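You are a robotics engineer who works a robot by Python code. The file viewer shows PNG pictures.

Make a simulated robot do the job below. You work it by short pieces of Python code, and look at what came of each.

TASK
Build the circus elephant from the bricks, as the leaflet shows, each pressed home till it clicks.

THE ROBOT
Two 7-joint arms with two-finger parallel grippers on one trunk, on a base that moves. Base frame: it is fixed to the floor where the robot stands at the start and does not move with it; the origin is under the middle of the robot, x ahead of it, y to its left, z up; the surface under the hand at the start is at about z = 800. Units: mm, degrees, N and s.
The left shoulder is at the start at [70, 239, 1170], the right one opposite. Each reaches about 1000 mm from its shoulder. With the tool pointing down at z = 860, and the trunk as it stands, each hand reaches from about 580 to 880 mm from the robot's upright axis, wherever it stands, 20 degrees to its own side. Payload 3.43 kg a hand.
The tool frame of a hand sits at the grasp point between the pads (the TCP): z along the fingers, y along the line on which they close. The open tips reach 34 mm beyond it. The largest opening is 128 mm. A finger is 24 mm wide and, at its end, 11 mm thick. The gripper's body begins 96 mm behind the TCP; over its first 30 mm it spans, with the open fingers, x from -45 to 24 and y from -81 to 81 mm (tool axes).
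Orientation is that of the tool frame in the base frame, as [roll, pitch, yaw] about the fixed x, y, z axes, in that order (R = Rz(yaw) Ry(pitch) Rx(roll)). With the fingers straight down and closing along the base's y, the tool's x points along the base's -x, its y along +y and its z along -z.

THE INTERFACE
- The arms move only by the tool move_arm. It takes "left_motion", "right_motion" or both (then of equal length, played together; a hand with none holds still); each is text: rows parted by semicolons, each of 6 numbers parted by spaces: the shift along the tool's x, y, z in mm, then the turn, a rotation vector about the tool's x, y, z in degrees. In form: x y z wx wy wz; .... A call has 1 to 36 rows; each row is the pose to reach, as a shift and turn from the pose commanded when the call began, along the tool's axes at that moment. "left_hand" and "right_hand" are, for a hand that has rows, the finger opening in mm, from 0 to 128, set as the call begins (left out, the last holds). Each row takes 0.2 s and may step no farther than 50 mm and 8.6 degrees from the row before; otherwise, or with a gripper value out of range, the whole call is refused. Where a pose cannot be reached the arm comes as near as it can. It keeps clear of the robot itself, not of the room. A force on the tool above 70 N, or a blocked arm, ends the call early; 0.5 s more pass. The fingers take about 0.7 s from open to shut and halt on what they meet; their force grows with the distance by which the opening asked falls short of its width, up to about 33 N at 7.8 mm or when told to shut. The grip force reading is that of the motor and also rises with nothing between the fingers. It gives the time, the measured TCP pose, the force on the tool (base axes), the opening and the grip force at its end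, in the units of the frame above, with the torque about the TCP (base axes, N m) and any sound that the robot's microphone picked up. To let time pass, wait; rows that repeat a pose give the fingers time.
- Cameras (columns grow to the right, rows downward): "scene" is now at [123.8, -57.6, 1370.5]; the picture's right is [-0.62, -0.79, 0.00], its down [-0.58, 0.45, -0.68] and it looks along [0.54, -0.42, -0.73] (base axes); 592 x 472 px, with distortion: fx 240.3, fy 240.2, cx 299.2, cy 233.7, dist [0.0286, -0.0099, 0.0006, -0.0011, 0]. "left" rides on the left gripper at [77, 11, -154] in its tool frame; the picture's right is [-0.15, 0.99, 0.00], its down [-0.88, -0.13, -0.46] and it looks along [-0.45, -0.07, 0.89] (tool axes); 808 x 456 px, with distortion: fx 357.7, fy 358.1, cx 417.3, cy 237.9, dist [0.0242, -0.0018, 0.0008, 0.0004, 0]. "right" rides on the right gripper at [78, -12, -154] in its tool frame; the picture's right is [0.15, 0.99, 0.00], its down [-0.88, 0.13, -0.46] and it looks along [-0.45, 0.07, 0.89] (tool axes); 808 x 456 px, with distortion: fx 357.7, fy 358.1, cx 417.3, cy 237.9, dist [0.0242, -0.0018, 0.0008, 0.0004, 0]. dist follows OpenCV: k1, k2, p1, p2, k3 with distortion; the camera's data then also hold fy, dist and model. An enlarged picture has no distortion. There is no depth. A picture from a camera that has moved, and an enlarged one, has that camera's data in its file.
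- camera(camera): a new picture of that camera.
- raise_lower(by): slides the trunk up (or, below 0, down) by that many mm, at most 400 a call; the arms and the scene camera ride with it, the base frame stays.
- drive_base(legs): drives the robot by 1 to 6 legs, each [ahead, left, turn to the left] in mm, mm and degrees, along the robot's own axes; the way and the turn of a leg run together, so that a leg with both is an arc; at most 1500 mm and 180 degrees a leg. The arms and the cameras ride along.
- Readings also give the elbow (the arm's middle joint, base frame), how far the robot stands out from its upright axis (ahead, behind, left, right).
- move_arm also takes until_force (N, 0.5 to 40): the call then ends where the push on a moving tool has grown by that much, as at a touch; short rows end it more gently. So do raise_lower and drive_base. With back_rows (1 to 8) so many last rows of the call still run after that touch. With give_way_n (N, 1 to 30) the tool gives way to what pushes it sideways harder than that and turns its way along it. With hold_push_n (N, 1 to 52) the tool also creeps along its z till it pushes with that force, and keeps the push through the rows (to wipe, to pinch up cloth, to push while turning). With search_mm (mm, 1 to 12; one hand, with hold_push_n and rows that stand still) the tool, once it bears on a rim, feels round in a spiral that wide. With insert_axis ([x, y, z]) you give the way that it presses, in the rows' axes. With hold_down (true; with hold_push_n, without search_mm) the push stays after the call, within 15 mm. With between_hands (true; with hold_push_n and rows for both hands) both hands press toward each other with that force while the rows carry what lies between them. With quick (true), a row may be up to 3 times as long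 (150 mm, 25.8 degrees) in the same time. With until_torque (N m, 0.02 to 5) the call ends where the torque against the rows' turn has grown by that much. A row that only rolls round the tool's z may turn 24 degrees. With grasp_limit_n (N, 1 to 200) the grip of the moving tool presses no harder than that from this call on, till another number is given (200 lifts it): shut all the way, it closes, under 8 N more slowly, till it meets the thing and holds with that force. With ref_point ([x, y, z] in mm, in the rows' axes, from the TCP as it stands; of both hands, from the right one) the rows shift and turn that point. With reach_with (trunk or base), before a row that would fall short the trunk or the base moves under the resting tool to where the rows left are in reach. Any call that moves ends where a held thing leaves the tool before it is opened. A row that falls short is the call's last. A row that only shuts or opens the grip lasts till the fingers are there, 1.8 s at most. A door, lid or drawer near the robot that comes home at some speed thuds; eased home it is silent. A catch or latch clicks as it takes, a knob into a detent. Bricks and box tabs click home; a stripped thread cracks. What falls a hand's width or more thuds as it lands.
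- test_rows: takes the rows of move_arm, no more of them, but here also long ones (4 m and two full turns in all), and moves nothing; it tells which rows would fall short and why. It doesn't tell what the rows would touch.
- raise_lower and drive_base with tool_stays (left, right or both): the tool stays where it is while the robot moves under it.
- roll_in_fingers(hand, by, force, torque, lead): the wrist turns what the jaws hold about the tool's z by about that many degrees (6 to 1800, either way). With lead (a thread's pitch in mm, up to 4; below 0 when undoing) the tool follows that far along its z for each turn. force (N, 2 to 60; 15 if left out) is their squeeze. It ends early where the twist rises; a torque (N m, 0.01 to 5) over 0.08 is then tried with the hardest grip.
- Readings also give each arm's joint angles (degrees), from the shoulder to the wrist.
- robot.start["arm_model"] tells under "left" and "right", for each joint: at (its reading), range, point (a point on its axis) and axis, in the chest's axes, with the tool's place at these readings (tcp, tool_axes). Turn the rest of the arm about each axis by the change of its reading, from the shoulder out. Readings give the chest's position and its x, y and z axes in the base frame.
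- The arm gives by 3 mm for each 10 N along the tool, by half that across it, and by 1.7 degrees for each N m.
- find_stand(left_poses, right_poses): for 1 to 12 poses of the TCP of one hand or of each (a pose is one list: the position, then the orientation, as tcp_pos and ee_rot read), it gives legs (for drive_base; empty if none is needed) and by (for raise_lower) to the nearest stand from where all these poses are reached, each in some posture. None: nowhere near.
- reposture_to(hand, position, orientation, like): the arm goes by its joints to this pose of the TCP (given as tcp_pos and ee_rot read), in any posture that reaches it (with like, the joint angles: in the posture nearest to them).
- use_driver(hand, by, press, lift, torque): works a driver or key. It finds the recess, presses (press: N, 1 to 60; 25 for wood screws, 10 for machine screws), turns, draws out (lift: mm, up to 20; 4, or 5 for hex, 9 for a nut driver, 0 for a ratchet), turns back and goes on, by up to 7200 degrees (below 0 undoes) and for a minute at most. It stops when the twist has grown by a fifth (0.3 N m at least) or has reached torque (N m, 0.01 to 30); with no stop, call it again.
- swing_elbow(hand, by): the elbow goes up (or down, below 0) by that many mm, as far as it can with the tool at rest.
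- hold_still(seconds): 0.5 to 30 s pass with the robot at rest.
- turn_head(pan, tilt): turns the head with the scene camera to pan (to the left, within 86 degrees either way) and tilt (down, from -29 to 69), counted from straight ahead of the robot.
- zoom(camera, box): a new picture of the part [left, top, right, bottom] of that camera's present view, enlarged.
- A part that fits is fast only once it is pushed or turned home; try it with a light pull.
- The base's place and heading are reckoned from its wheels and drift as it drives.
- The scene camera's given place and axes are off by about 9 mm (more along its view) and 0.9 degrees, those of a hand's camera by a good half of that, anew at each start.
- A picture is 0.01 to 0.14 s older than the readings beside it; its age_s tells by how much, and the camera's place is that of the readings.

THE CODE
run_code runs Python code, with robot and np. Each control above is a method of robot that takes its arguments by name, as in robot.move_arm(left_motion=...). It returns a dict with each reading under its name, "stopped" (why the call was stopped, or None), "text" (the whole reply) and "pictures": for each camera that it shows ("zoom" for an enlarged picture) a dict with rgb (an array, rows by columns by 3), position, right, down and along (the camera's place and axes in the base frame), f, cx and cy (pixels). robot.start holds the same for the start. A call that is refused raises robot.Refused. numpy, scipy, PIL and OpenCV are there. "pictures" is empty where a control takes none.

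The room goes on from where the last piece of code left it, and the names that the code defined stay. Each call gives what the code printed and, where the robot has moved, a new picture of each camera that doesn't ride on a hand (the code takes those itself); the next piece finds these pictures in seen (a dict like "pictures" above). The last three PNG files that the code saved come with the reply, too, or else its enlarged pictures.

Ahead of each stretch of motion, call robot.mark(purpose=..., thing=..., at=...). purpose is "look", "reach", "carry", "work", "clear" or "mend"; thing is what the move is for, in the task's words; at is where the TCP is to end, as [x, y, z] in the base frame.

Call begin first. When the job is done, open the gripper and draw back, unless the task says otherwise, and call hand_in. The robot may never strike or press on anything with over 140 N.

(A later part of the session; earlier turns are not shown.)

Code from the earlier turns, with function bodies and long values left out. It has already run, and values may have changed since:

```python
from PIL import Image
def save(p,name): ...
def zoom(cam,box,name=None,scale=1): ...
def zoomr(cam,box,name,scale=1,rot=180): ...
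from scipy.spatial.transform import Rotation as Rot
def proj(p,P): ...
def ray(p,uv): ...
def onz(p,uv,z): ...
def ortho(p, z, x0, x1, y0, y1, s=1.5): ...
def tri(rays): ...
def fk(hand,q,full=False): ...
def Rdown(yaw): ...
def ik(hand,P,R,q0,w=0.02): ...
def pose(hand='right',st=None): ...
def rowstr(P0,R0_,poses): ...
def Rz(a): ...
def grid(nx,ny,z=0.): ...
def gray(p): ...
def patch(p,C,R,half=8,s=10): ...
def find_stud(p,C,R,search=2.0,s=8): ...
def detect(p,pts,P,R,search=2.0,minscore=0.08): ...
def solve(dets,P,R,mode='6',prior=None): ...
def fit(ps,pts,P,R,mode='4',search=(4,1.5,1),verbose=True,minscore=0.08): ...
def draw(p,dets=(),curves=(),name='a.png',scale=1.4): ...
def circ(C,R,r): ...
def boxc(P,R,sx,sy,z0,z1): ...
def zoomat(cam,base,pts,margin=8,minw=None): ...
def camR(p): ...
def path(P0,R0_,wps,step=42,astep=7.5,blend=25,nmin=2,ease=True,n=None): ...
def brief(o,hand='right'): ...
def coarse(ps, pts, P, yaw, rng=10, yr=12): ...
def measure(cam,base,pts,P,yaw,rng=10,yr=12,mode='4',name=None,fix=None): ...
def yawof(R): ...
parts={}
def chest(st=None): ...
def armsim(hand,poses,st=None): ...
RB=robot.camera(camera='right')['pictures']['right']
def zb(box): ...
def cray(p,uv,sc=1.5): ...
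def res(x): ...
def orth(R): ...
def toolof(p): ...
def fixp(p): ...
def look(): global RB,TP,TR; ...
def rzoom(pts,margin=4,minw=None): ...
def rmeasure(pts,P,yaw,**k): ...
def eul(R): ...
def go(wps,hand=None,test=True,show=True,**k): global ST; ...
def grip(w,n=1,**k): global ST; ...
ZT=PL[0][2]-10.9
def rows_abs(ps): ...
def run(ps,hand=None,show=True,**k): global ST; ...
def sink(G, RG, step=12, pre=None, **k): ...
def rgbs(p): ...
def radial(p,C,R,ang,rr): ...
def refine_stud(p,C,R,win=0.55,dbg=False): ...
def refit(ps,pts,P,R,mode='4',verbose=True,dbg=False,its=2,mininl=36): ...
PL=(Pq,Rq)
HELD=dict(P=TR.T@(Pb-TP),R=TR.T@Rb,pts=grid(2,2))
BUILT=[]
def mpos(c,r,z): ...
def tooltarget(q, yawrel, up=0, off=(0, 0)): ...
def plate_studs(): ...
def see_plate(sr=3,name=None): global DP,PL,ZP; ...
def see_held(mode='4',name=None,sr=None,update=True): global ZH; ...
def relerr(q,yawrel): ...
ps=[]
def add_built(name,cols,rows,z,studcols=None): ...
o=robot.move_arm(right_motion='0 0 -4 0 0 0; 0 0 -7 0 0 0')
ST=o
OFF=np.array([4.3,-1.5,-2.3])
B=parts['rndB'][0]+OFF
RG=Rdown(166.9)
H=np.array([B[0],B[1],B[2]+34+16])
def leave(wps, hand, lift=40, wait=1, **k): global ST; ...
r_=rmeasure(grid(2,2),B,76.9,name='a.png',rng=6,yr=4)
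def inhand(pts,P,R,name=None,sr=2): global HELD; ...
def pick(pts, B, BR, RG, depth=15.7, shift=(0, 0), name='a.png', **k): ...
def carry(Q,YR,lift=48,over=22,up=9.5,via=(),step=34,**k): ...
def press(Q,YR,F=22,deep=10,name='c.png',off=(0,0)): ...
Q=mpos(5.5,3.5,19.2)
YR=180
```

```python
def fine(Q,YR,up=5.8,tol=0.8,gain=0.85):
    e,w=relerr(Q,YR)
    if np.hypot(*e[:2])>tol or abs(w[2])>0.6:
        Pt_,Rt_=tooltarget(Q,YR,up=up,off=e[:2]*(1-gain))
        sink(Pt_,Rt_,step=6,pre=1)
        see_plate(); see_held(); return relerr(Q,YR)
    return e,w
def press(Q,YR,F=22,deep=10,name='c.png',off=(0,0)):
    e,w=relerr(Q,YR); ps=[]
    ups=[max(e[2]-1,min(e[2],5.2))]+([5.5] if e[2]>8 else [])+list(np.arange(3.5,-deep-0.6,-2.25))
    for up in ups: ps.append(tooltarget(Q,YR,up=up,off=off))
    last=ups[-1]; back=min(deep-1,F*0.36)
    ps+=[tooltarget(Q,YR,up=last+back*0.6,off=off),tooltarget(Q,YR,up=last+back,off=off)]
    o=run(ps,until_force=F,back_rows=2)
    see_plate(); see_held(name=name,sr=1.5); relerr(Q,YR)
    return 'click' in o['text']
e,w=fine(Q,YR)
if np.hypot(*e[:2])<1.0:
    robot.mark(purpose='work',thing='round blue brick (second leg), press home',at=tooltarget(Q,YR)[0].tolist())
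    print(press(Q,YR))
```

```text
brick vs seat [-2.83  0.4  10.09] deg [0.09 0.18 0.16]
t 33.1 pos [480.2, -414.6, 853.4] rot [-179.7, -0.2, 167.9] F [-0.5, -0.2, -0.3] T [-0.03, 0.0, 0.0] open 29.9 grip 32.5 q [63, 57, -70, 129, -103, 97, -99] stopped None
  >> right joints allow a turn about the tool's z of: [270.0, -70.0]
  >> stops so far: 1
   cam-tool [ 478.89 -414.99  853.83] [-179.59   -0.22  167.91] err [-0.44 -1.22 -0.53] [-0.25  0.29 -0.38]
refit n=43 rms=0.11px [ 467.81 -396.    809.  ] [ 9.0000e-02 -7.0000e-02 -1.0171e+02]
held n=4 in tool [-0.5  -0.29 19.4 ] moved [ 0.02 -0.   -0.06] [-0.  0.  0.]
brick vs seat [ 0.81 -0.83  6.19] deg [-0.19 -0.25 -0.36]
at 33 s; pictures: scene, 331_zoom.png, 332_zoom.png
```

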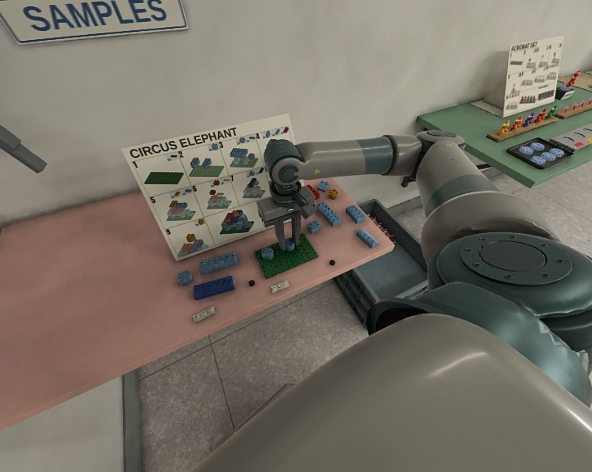

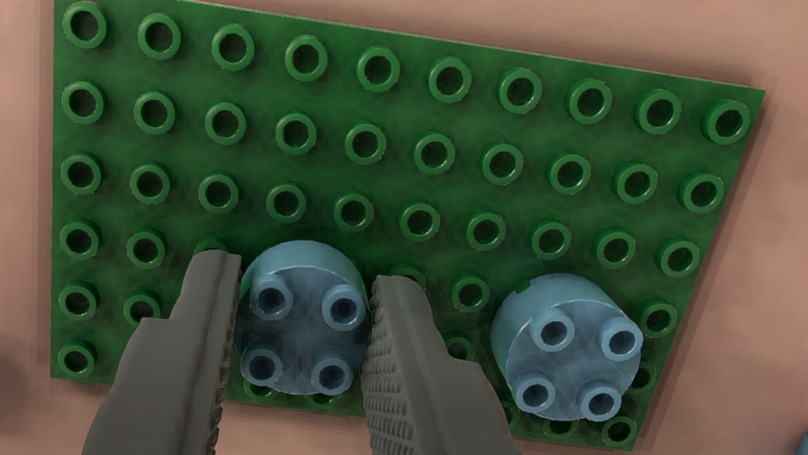

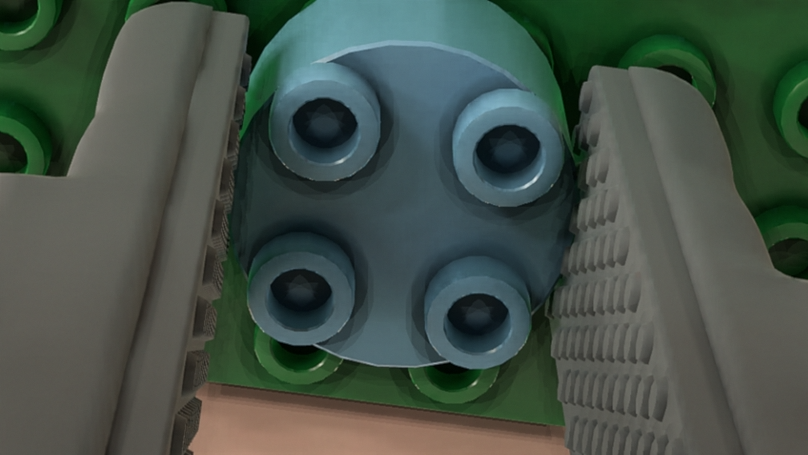

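```python
def press(Q,YR,F=22,deep=10,name='c.png',gain=0.55,off=(0,0)):
    e,w=relerr(Q,YR); ps=[]
    off=np.array(off)+(e[:2]-off)*(1-gain)
    Pq_,Rq_=tooltarget(Q,YR,off=off)
    Rm=Rot.from_rotvec(Rot.from_matrix(Rq_@TR.T).as_rotvec()*gain).as_matrix()@TR
    def tt(up): return PL[0]+PL[1]@(Q+[off[0],off[1],up])-Rm@HELD['P'],Rm
    ups=[max(e[2]-1,min(e[2],5.2))]+([5.5] if e[2]>8 else [])+list(np.arange(3.5,-deep-0.6,-2.25))
    ps=[tt(up) for up in ups]
    last=ups[-1]; back=min(deep-1,F*0.36)
    ps+=[tt(last+back*0.6),tt(last+back)]
    o=run(ps,until_force=F,back_rows=2)
    see_plate(); see_held(name=name,sr=1.5); relerr(Q,YR)
    return 'click' in o['text']
robot.mark(purpose='work',thing='round blue brick (second leg), press home',at=tooltarget(Q,YR)[0].tolist())
print(press(Q,YR))
```

```text
brick vs seat [ 0.81 -0.83  6.19] deg [-0.19 -0.25 -0.36]
t 36.0 pos [478.9, -414.8, 850.7] rot [-179.6, 0.2, 168.3] F [0.2, -1.2, -0.6] T [0.02, -0.03, 0.02] open 29.9 grip 32.7 q [63, 57, -70, 129, -104, 96, -100] stopped None
  >> right joints allow a turn about the tool's z of: [270.0, -70.0]
  >> a touch in row 9; it went on from row 10
  >> heard: click
  >> stops so far: 1
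   cam-tool [ 478.59 -415.54  851.16] [-1.7959e+02  1.7000e-01  1.6840e+02] err [-0.81 -0.85  5.6 ] [-0.19 -0.25  0.29]
refit n=43 rms=0.10px [ 466.46 -397.3   812.8 ] [ 3.0000e-02 -6.0000e-02 -1.0184e+02]
held n=4 in tool [-0.66 -0.27 19.49] moved [-0.16  0.02  0.1 ] [0.   0.   0.09]
brick vs seat [-0.2   0.33 -0.35] deg [ 0.26 -0.26  0.17]
True
at 36 s; pictures: scene, c.png
```

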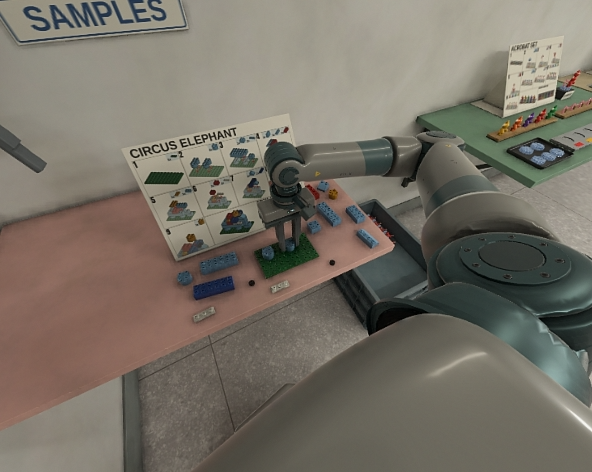

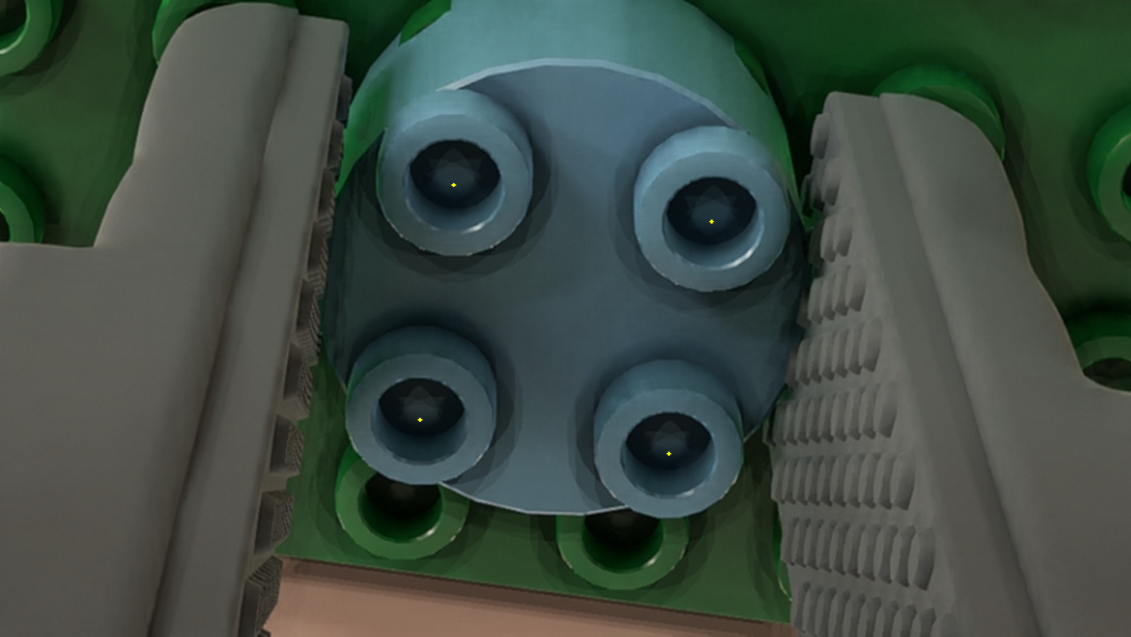

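```python
add_built('leg',[5,6],[3,4],19.2)
robot.mark(purpose='clear',thing='round blue brick (second leg)',at=(TP+[0,0,45]).tolist())
o=robot.move_arm(right_motion='0 0 2 0 0 0; 0 0 3.8 0 0 0'); ST=o; brief(o); look()
OFFL=np.array([-1.5,-6.1,-3.7])
B=parts['rndL'][0]+OFFL; RG=Rdown(159.8); H=np.array([B[0],B[1],822.3+34+16])
robot.mark(purpose='reach',thing='round blue brick (third leg)',at=[B[0],B[1],ZT+42])
leave([(H+[0,0,25],RG),(H,RG)],hand=46,lift=40,step=40)
r_=rmeasure(grid(2,2),[B[0],B[1],822.5],-20.2,name='a.png',rng=6,yr=4); print('in tool',np.round(TR.T@(r_[0]-TP),2))
save(RB,'b.png')
```

```text
t 36.9 pos [479.7, -414.9, 848.6] rot [-179.6, 0.3, 168.3] F [1.1, -0.2, 2.1] T [0.0, -0.02, 0.01] open 29.9 grip 33.3 q [63, 57, -71, 129, -104, 96, -100] stopped None
  >> right joints allow a turn about the tool's z of: [270.0, -70.0]
  >> stops so far: 1
t 40.2 pos [567.6, -141.8, 873.8] rot [179.8, -0.1, 159.7] F [0.0, -0.4, -1.1] T [0.01, 0.02, -0.04] open 45.9 grip 0.1 q [76, 18, -81, 104, -102, 98, -76] stopped None
  >> right joints allow a turn about the tool's z of: [250.0, -90.0]
  >> stops so far: 1
   cam-tool [ 566.77 -141.52  873.44] [179.81  -0.22 159.66] err [2.05 0.87 1.14] [ 0.25  0.14 -0.15]
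fit n=4 rms=0.02px rad=2.93 [ 565.69 -142.93  821.78] [  0.     0.   -20.61]
in tool [ 0.32 -1.87 51.66]
at 40 s; pictures: scene, a.png, b.png
```

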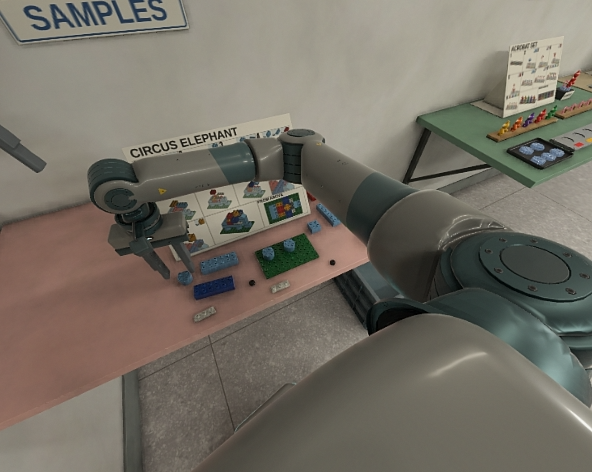

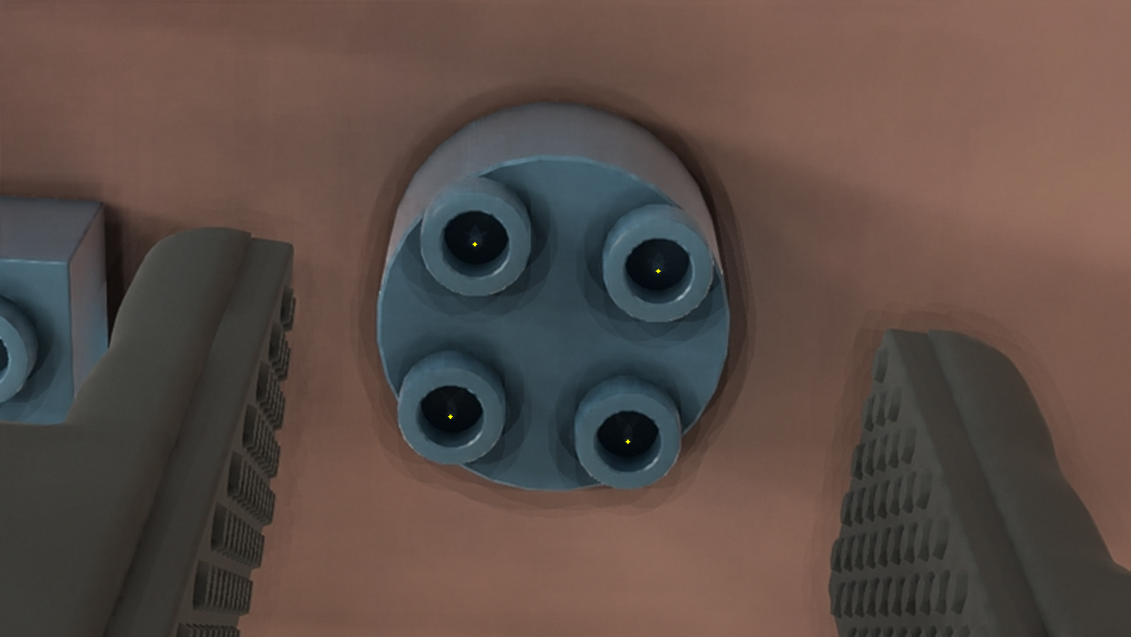

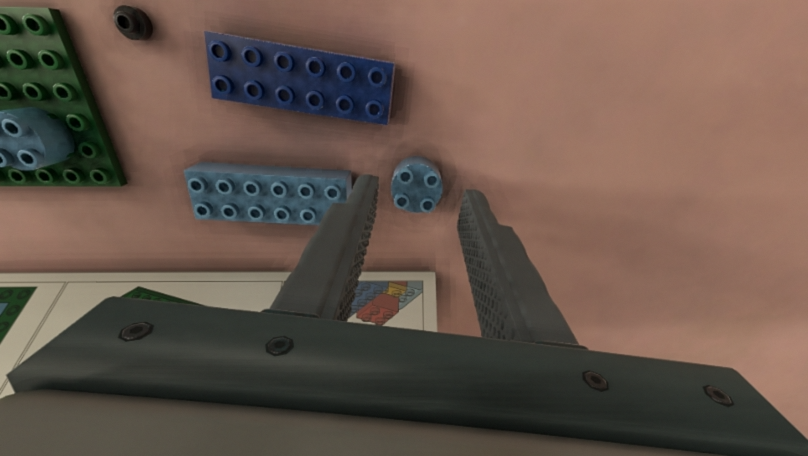

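```python
for k,g_ in (('b26L',grid(6,2)),('dark',grid(6,2))):
    P_=parts[k][0]+OFFL; P_[2]=822.3
    x=rmeasure(g_,P_,parts[k][1],rng=5,yr=2); parts[k]=(x[0],yawof(x[1]))
def carry(Q,YR,lift=48,over=25,up=9.5,via=(),step=34,off=(0,0),**k):
    Pt_,Rt_=tooltarget(Q,YR,up=up,off=off)
    go([(TP+[0,0,lift],TR)]+list(via)+[(Pt_+[0,0,over],Rt_),(Pt_,Rt_)],step=step,**k)
    see_plate(); see_held(name='b.png'); return relerr(Q,YR)
def fine(Q,YR,up=6.2,tol=1.0,gain=0.75,off=(0,0)):
    e,w=relerr(Q,YR); d=e[:2]-off
    if np.hypot(*d)>tol or abs(w[2])>0.7:
        n=np.hypot(*d); keep=d/n*min(0.6,n*(1-gain))
        Pt_,Rt_=tooltarget(Q,YR,up=up,off=keep+off)
        sink(Pt_,Rt_,step=6,pre=1)
        see_plate(); see_held(); return relerr(Q,YR)
    return e,w
def press(Q,YR,F=22,deep=11,name='c.png',gain=0.55,off=(0,0),back=None):
    e,w=relerr(Q,YR); ps=[]
    off=np.array(off)+(e[:2]-off)*(1-gain)
    Pq_,Rq_=tooltarget(Q,YR,off=off)
    Rm=Rot.from_rotvec(Rot.from_matrix(Rq_@TR.T).as_rotvec()*gain).as_matrix()@TR
    def tt(up): return PL[0]+PL[1]@(Q+[off[0],off[1],up])-Rm@HELD['P'],Rm
    ups=[max(e[2]-1,min(e[2],5.2))]+([5.5] if e[2]>8 else [])+list(np.arange(3.5,-deep-0.6,-2.25))
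    ps=[tt(up) for up in ups]
    last=ups[-1]; back=F*0.16 if back is None else back
    ps+=[tt(last+back)]
    o=run(ps,until_force=F,back_rows=1)
    see_plate(); see_held(name=name,sr=1.5); relerr(Q,YR)
    return 'click' in o['text']
pick(grid(2,2),r_[0],r_[1],Rdown(159.4))
Q=mpos(1.5,1.5,19.2); YR=90
print(eul(tooltarget(Q,YR)[1]))
robot.mark(purpose='carry',thing='round blue brick (third leg)',at=tooltarget(Q,YR)[0].tolist())
carry(Q,YR,lift=55,over=32,off=(0,-4))
```

```text
fit n=11 rms=0.09px rad=2.96 [ 553.48 -233.68  821.6 ] [   0.      0.   -105.19]
fit n=12 rms=0.07px rad=2.97 [ 493.96 -190.69  821.52] [   0.      0.   -110.26]
t 41.7 pos [566.3, -142.2, 839.4] rot [180.0, 0.2, 159.4] F [-0.2, 0.4, 0.0] T [0.01, 0.04, -0.02] open 45.9 grip 0.1 q [74, 18, -83, 104, -105, 96, -76] stopped None
  >> right joints allow a turn about the tool's z of: [250.0, -90.0]
  >> stops so far: 1
   cam-tool [ 564.9  -142.38  840.48] [1.7997e+02 1.3000e-01 1.5935e+02] err [-0.79  0.55  0.4 ] [-0.02 -0.13 -0.05]
t 42.6 pos [566.7, -142.5, 839.3] rot [180.0, 0.1, 159.4] F [-0.2, 0.1, -0.2] T [0.05, -0.03, -0.02] open 30.2 grip 33.1 q [74, 18, -83, 104, -105, 96, -76] stopped None
  >> right joints allow a turn about the tool's z of: [250.0, -90.0]
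  >> stops so far: 1
held n=4 [-0.39 -0.37 17.76] [-1.7998e+02 -7.0000e-02  1.7993e+02]
[-1.7992e+02  1.0000e-01  1.6810e+02]
t 45.7 pos [456.6, -347.7, 860.4] rot [-179.7, 0.1, 168.1] F [-0.1, 0.9, 0.2] T [-0.02, 0.01, 0.0] open 30.2 grip 32.9 q [71, 50, -79, 134, -102, 96, -86] stopped None
  >> right joints allow a turn about the tool's z of: [260.0, -80.0]
  >> stops so far: 1
   cam-tool [ 457.45 -348.59  858.94] [-1.7975e+02  1.3000e-01  1.6818e+02] err [ 1.05 -2.87 -0.26] [-0.17  0.01  0.08]
refit n=40 rms=0.12px [ 467.62 -397.36  809.21] [ 1.9000e-01 -1.0000e-02 -1.0184e+02]
held n=4 in tool [-0.38 -0.36 17.8 ] moved [0.   0.   0.04] [-0.   -0.   -0.07]
brick vs seat [ 2.8  -3.44 12.8 ] deg [-0.13 -0.22  0.16]
at 46 s; pictures: scene, a.png, b.png
```

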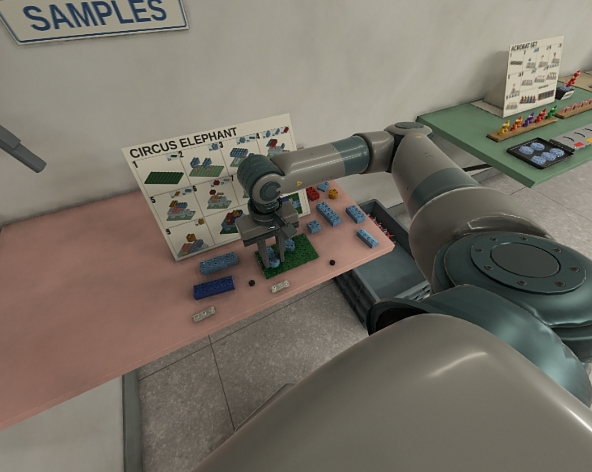

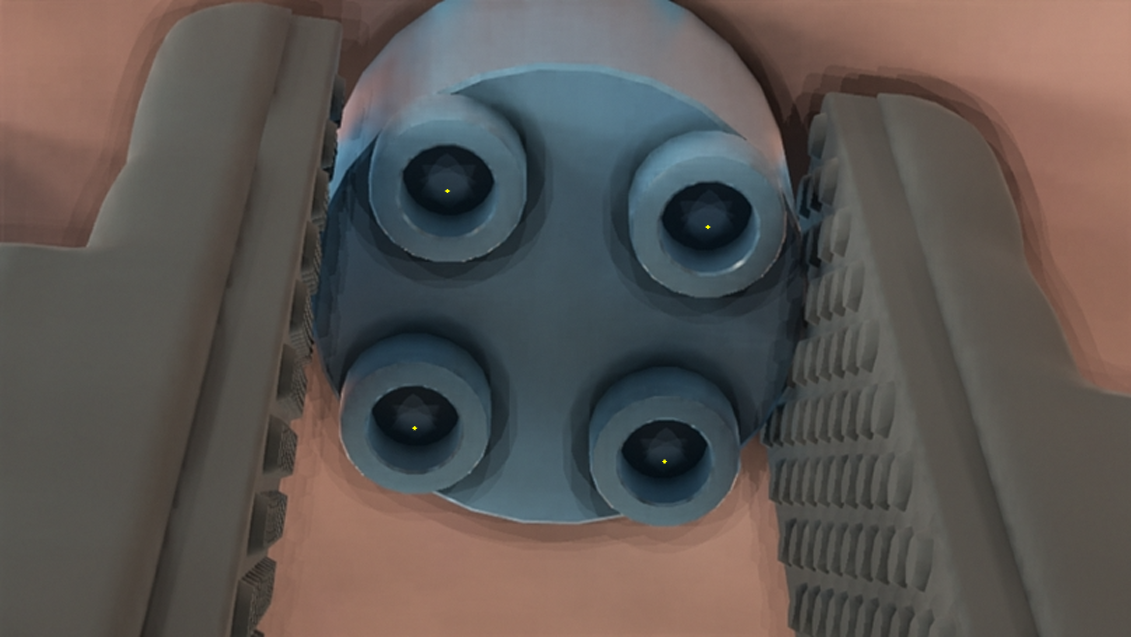

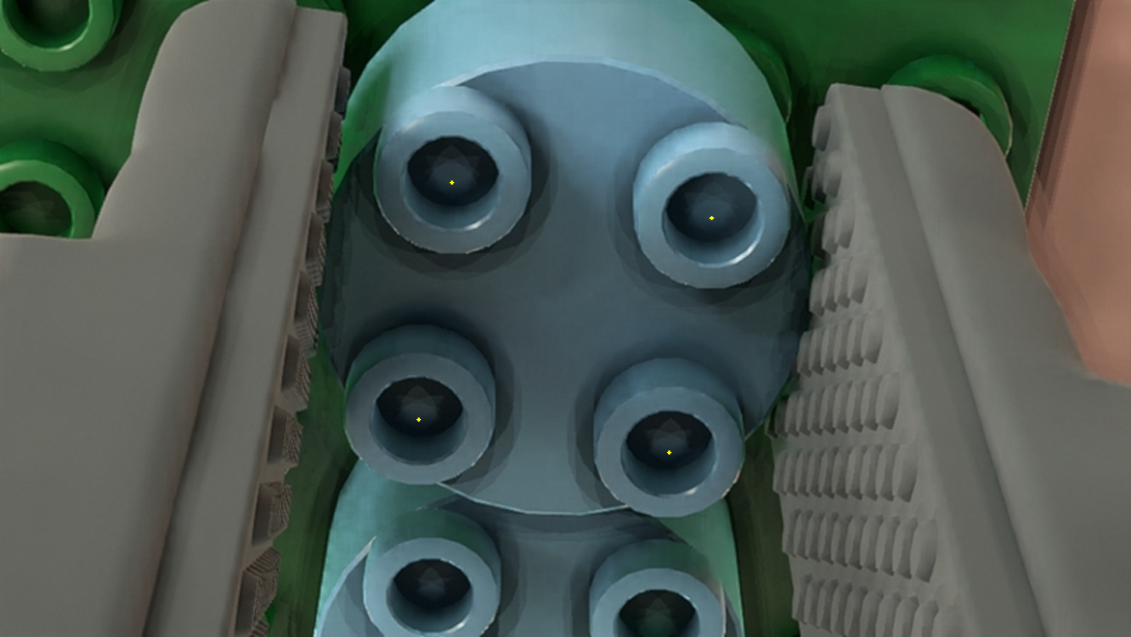

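```python
def fine(Q,YR,up=6.2,was=(0,0),off=(0,0),gain=0.68):
    e,w=relerr(Q,YR); d=e[:2]-np.array(was)
    aim=np.array(off)+d*(1-gain)
    Pq_,Rq_=tooltarget(Q,YR)
    wv=Rot.from_matrix(Rq_@TR.T).as_rotvec(); n=np.degrees(np.linalg.norm(wv))
    Rm=Rot.from_rotvec(wv*max(0.6,1-0.2/max(n,1e-6))).as_matrix()@TR
    Pt_=PL[0]+PL[1]@(Q+[aim[0],aim[1],up])-Rm@HELD['P']
    sink(Pt_,Rm,step=6,pre=1)
    see_plate(); see_held(); return relerr(Q,YR)
e,w=fine(Q,YR,was=(0,-4),off=(0,-0.6))
if np.hypot(*e[:2])<1.5:
    robot.mark(purpose='work',thing='round blue brick (third leg), press home',at=tooltarget(Q,YR)[0].tolist())
    print(press(Q,YR))
```

```text
brick vs seat [ 2.8  -3.44 12.8 ] deg [-0.13 -0.22  0.16]
t 46.9 pos [460.5, -345.3, 853.1] rot [179.7, 0.2, 168.0] F [-0.3, -0.3, -0.6] T [-0.05, 0.0, 0.01] open 30.2 grip 33.1 q [70, 49, -80, 133, -104, 95, -86] stopped None
  >> right joints allow a turn about the tool's z of: [260.0, -80.0]
  >> stops so far: 1
   cam-tool [ 460.35 -347.    851.65] [1.7985e+02 1.6000e-01 1.6814e+02] err [-0.43  0.39 -0.7 ] [ 0.27 -0.01  0.06]
refit n=40 rms=0.14px [ 466.99 -397.36  808.44] [ 1.2000e-01 -5.0000e-02 -1.0188e+02]
held n=4 in tool [-0.4  -0.36 17.86] moved [-0.02  0.01  0.06] [ 0. -0.  0.]
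brick vs seat [ 0.42 -0.35  6.22] deg [-0.03  0.22  0.15]
brick vs seat [ 0.42 -0.35  6.22] deg [-0.03  0.22  0.15]
t 49.1 pos [461.8, -345.1, 846.2] rot [179.8, 0.3, 168.0] F [-0.8, 0.9, 2.0] T [-0.05, 0.0, 0.0] open 30.2 grip 33.3 q [69, 49, -80, 133, -104, 95, -87] stopped stopped in row 9 (right hand): the force on the tool changed by as much as was asked; the commanded pose now lies on the row's line, as far along as the tool got
  >> right joints allow a turn about the tool's z of: [260.0, -80.0]
  >> heard: click
  >> stops so far: 1
  >> stopped in row 9 (right hand): the force on the tool changed by as much as was asked; the commanded pose now lies on the row's line, as far along as the tool got
   cam-tool [ 462.09 -347.03  847.68] [179.92   0.27 168.09] err [ 1.47 -0.24  8.73] [ 0.03 -0.1   0.03]
refit n=39 rms=0.14px [ 468.12 -397.79  810.96] [ 1.3000e-01 -9.0000e-02 -1.0191e+02]
held n=4 in tool [-0.39 -0.36 17.8 ] moved [ 0.02 -0.   -0.06] [-0.    0.   -0.02]
brick vs seat [-0.06  0.14 -0.18] deg [0.07 0.19 0.15]
True
at 49 s; pictures: scene, c.png
```

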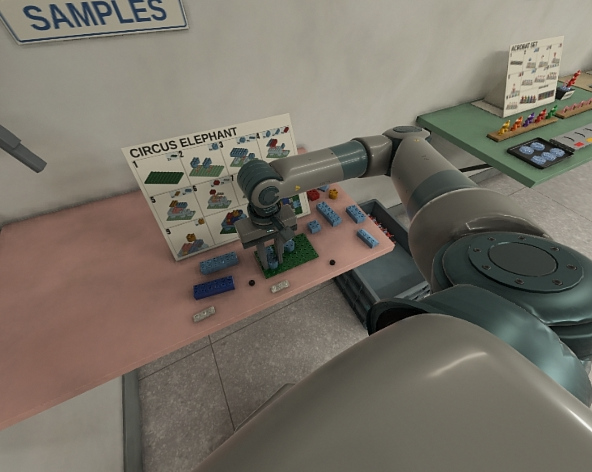

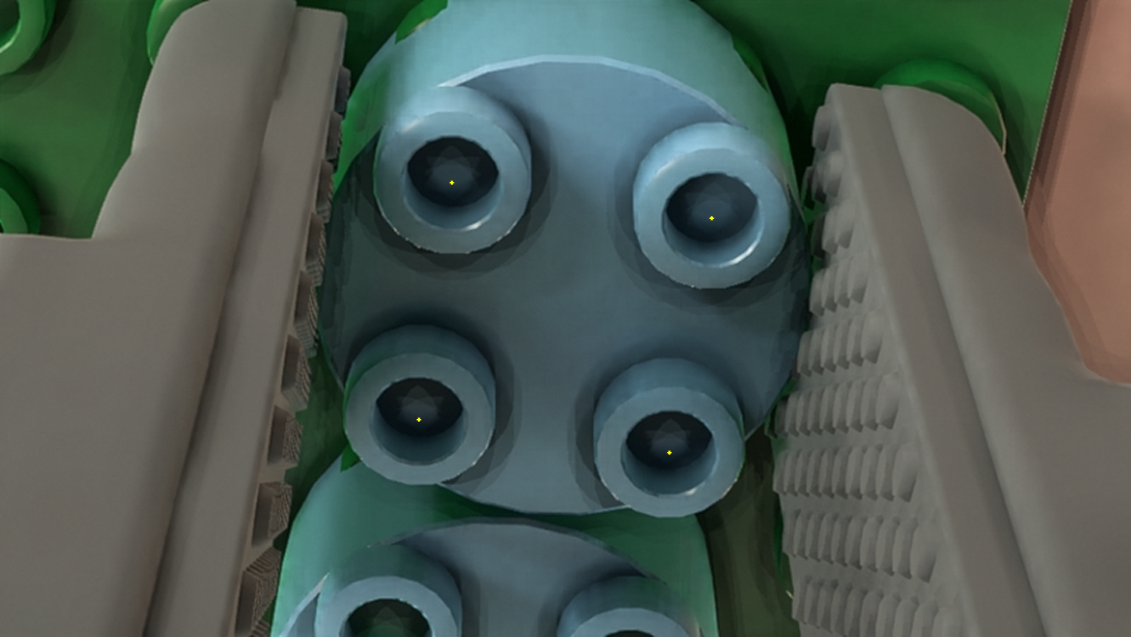

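```python
add_built('leg',[1,2],[1,2],19.2)
LBR=np.array([558.,-556,800]); LA=np.array([np.cos(np.radians(-11.5)),np.sin(np.radians(-11.5)),0]); LBv=np.array([-LA[1],LA[0],0])
LUP=LA*np.sin(np.radians(30.5))+np.array([0,0,np.cos(np.radians(30.5))])
def hand_pts(P,R,op=48):
    pts=[]
    for y in (-1,1):
        for zz,t in ((34,11),(0,17),(-50,19),(-96,19)):
            for x in (-12,12): pts.append([x,y*(op/2+t),zz])
    for x in (-45,-10,24):
        for y in (-81,-40,0,40,81):
            for zz in (-96,-126): pts.append([x,y,zz])
    for x in (-32,32):
        for y in (-70,0,70): pts.append([x,y,-160])
    for a in np.arange(0,360,30):
        for zz,rr in ((-160,42),(-200,45),(-236,60),(-280,45)): pts.append([rr*np.cos(np.radians(a)),rr*np.sin(np.radians(a)),zz])
    for x,zz in ((60,-150),(100,-140),(115,-175),(75,-195)):
        for y in (-35,12): pts.append([x,y,zz])
    return P+np.array(pts,float)@R.T
def leaf_dist(X):
    d=np.atleast_2d(X)-LBR; b=np.clip(d@LBv,0,420); s=np.clip(d@LUP,0,300)
    return np.linalg.norm(d-b[:,None]*LBv-s[:,None]*LUP,axis=1)
def clearance(ps,op=48,arm=True):
    out=[leaf_dist(hand_pts(P,R,op)).min() for P,R in ps]
    s='leaflet clearance hand '+str(np.round(out).astype(int).tolist())
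    if arm:
        a=armsim('right',ps); fa=[]
        for q,e,pp in a:
            seg=np.linspace(pp[3],pp[5],12); fa.append(leaf_dist(seg).min()-55)
        s+='\n forearm '+str(np.round(fa).astype(int).tolist())+'\n q end '+str(np.round(a[-1][0]))+' ikerr %.1f'%max(x[1] for x in a)
    print(s)
wps=[(np.array([470,-560,935.]),Rdown(160)),(np.array([520,-700,970.]),Rdown(152)),(np.array([640,-715,1000.]),Rdown(148))]
ps=path(TP+[0,0,20],TR,[(TP+[0,0,70],TR)]+wps,blend=70,step=42)
clearance(ps); print(robot.test_rows(right_motion=rows_abs(ps))['text'])
```

```text
leaflet clearance hand [136, 142, 136, 129, 122, 113, 103, 98, 105, 106, 98, 86, 78, 75]
 forearm [225, 236, 231, 224, 218, 210, 202, 198, 198, 197, 190, 180, 175, 174]
 q end [  85.   63.  -71.   74.  -96.  104. -139.] ikerr 0.0
every row is in reach
at 49 s; pictures: scene
```

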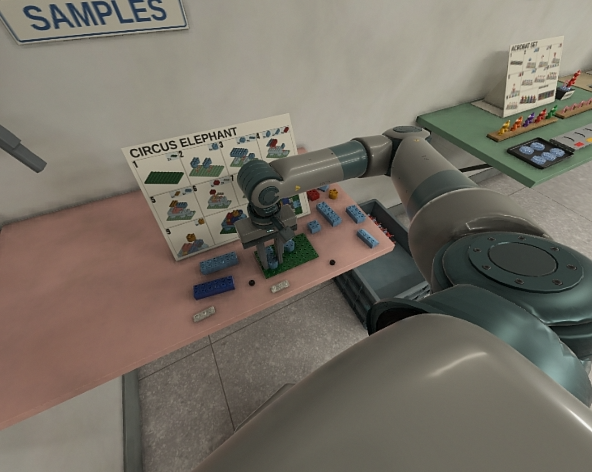

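```python
robot.mark(purpose='reach',thing='round blue brick (fourth leg), behind the leaflet',at=[640,-715,1000])
leave(wps,hand=46,lift=55,step=42,blend=70)
save(RB,'a.png'); print(ST['right_elbow'])
Image.fromarray(ortho(RB,815,450,1000,-850,-350,1.8)).save('b.png')
```

```text
t 53.7 pos [637.7, -712.6, 998.2] rot [179.9, 0.2, 147.8] F [-0.1, -0.3, 0.1] T [-0.03, 0.04, -0.05] open 46.1 grip 0.1 q [85, 64, -70, 76, -96, 104, -137] stopped None
  >> right joints allow a turn about the tool's z of: [310.0, -30.0]
  >> stops so far: 1
   cam-tool [ 636.86 -712.33  997.83] [1.7988e+02 1.5000e-01 1.4793e+02] err [-3.14  2.67 -2.17] [ 0.02 -0.19 -0.07]
[305.2, -742.1, 1157.7]
at 54 s; pictures: scene, a.png, b.png
```

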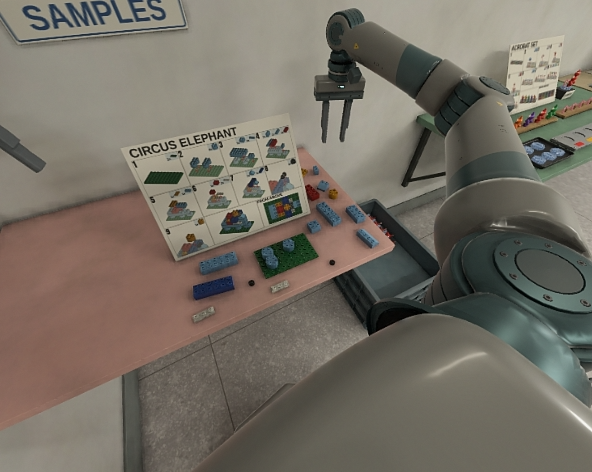

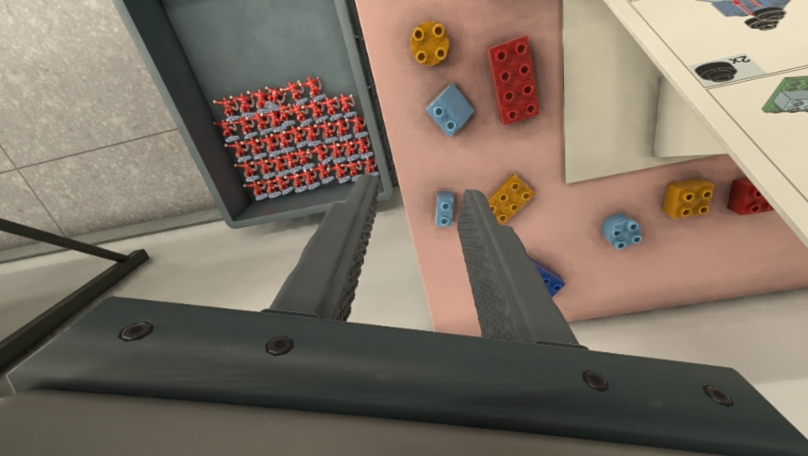

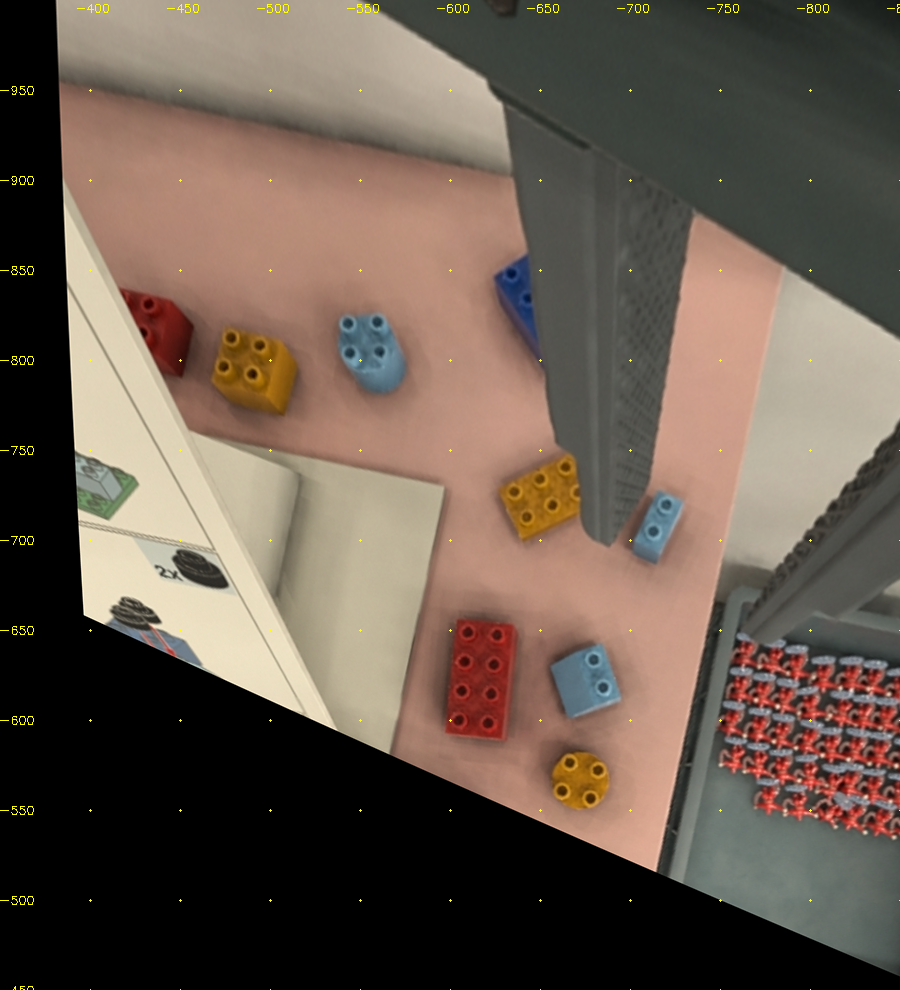

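```python
for k,g_,P_,y_ in (('rndH',grid(2,2),[807,-554,822.3],0),('o22',grid(2,2),[795,-488,822.3],-15),('red24',grid(4,2),[624,-617,822.3],-3),('ornd',grid(2,2),[567,-672,822.3],-15),('b12',grid(2,1),[712,-716,822.3],-22),('slope2',grid(2,1),[626,-682,822.3],18),('oplate',grid(4,2),[729,-659,809.5],-62)):
    print(k,end=' '); x=rmeasure(g_,P_,y_,rng=7,yr=10,mode='4' if len(g_)>2 else '3'); parts[k]=(x[0],yawof(x[1]))
zh=fixp(robot.zoom(camera='right',box=[560,100,808,330])['pictures']['zoom']); draw(zh,name='a.png',scale=1.6)
def ab(X): X=np.atleast_2d(X)-LBR; return np.round(np.c_[X@LA,X@LBv,X[:,2]+800],1)
print('wall',ab(onz(RB,[[600,316],[800,287]],ZT)))
SB=robot.camera(camera='scene')['pictures']['scene']
zs=zoom('scene',[300,0,520,175])
C,CR=chest(); _,_,pp,ax=fk('right',ST['right_joint angles'],True); pp=[C+CR@x for x in pp]
def sph(p,c_,r):
    d=c_-p['position']; d/=np.linalg.norm(d); u=np.cross(d,[0,0,1]); u/=np.linalg.norm(u); return circ(c_,np.stack([u,np.cross(d,u),d],1),r)
cu=[sph(zs,pp[5],55),sph(zs,pp[3],64),sph(zs,pp[4],50),sph(zs,(pp[4]+pp[5])/2,45)]+[sph(zs,x,1.5) for x in hand_pts(TP,TR)]
draw(zs,curves=cu,name='b.png',scale=2)
zl=zoom('scene',[110,100,320,270]); 
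cu=[np.array([LBR,LBR+LUP*300,LBR+LUP*300+LBv*420,LBR+LBv*420,LBR])]
draw(zl,curves=cu,name='c.png',scale=1.8)
print(proj(RB,[LBR+LUP*300+LBv*b_ for b_ in (0,50)]),proj(RB,[LBR+LUP*s_ for s_ in (150,200,250,300)]))
```

```text
rndH fit n=4 rms=0.05px rad=2.92 [ 807.35 -554.73  823.  ] [0.   0.   3.69]
o22 fit n=4 rms=0.08px rad=2.92 [ 797.33 -488.44  823.12] [  0.     0.   -14.37]
red24 fit n=8 rms=0.05px rad=2.94 [ 622.91 -616.45  822.19] [ 0.    0.   -5.72]
ornd fit n=4 rms=0.03px rad=2.92 [ 566.91 -672.07  821.84] [  0.     0.   -14.82]
b12 fit n=2 rms=0.03px rad=2.95 [ 709.78 -715.41  822.3 ] [  0.     0.   -25.47]
slope2 fit n=2 rms=0.02px rad=2.95 [ 625.19 -682.09  822.3 ] [ 0.    0.   19.09]
oplate fit n=6 rms=0.06px rad=2.94 [ 733.46 -659.6   809.68] [  0.     0.   -64.03]
wall [[366.9  36.9 798.7]
 [369.1 259.5 798.7]]
[[ 855.53116945  347.46656112]
 [1039.67632852  324.45646535]] [[647.33822141  78.48801642]
 [694.01673114 140.08585697]
 [758.80187897 224.19722584]
 [855.53116945 347.46656112]]
at 54 s; pictures: a.png, b.png, c.png
```

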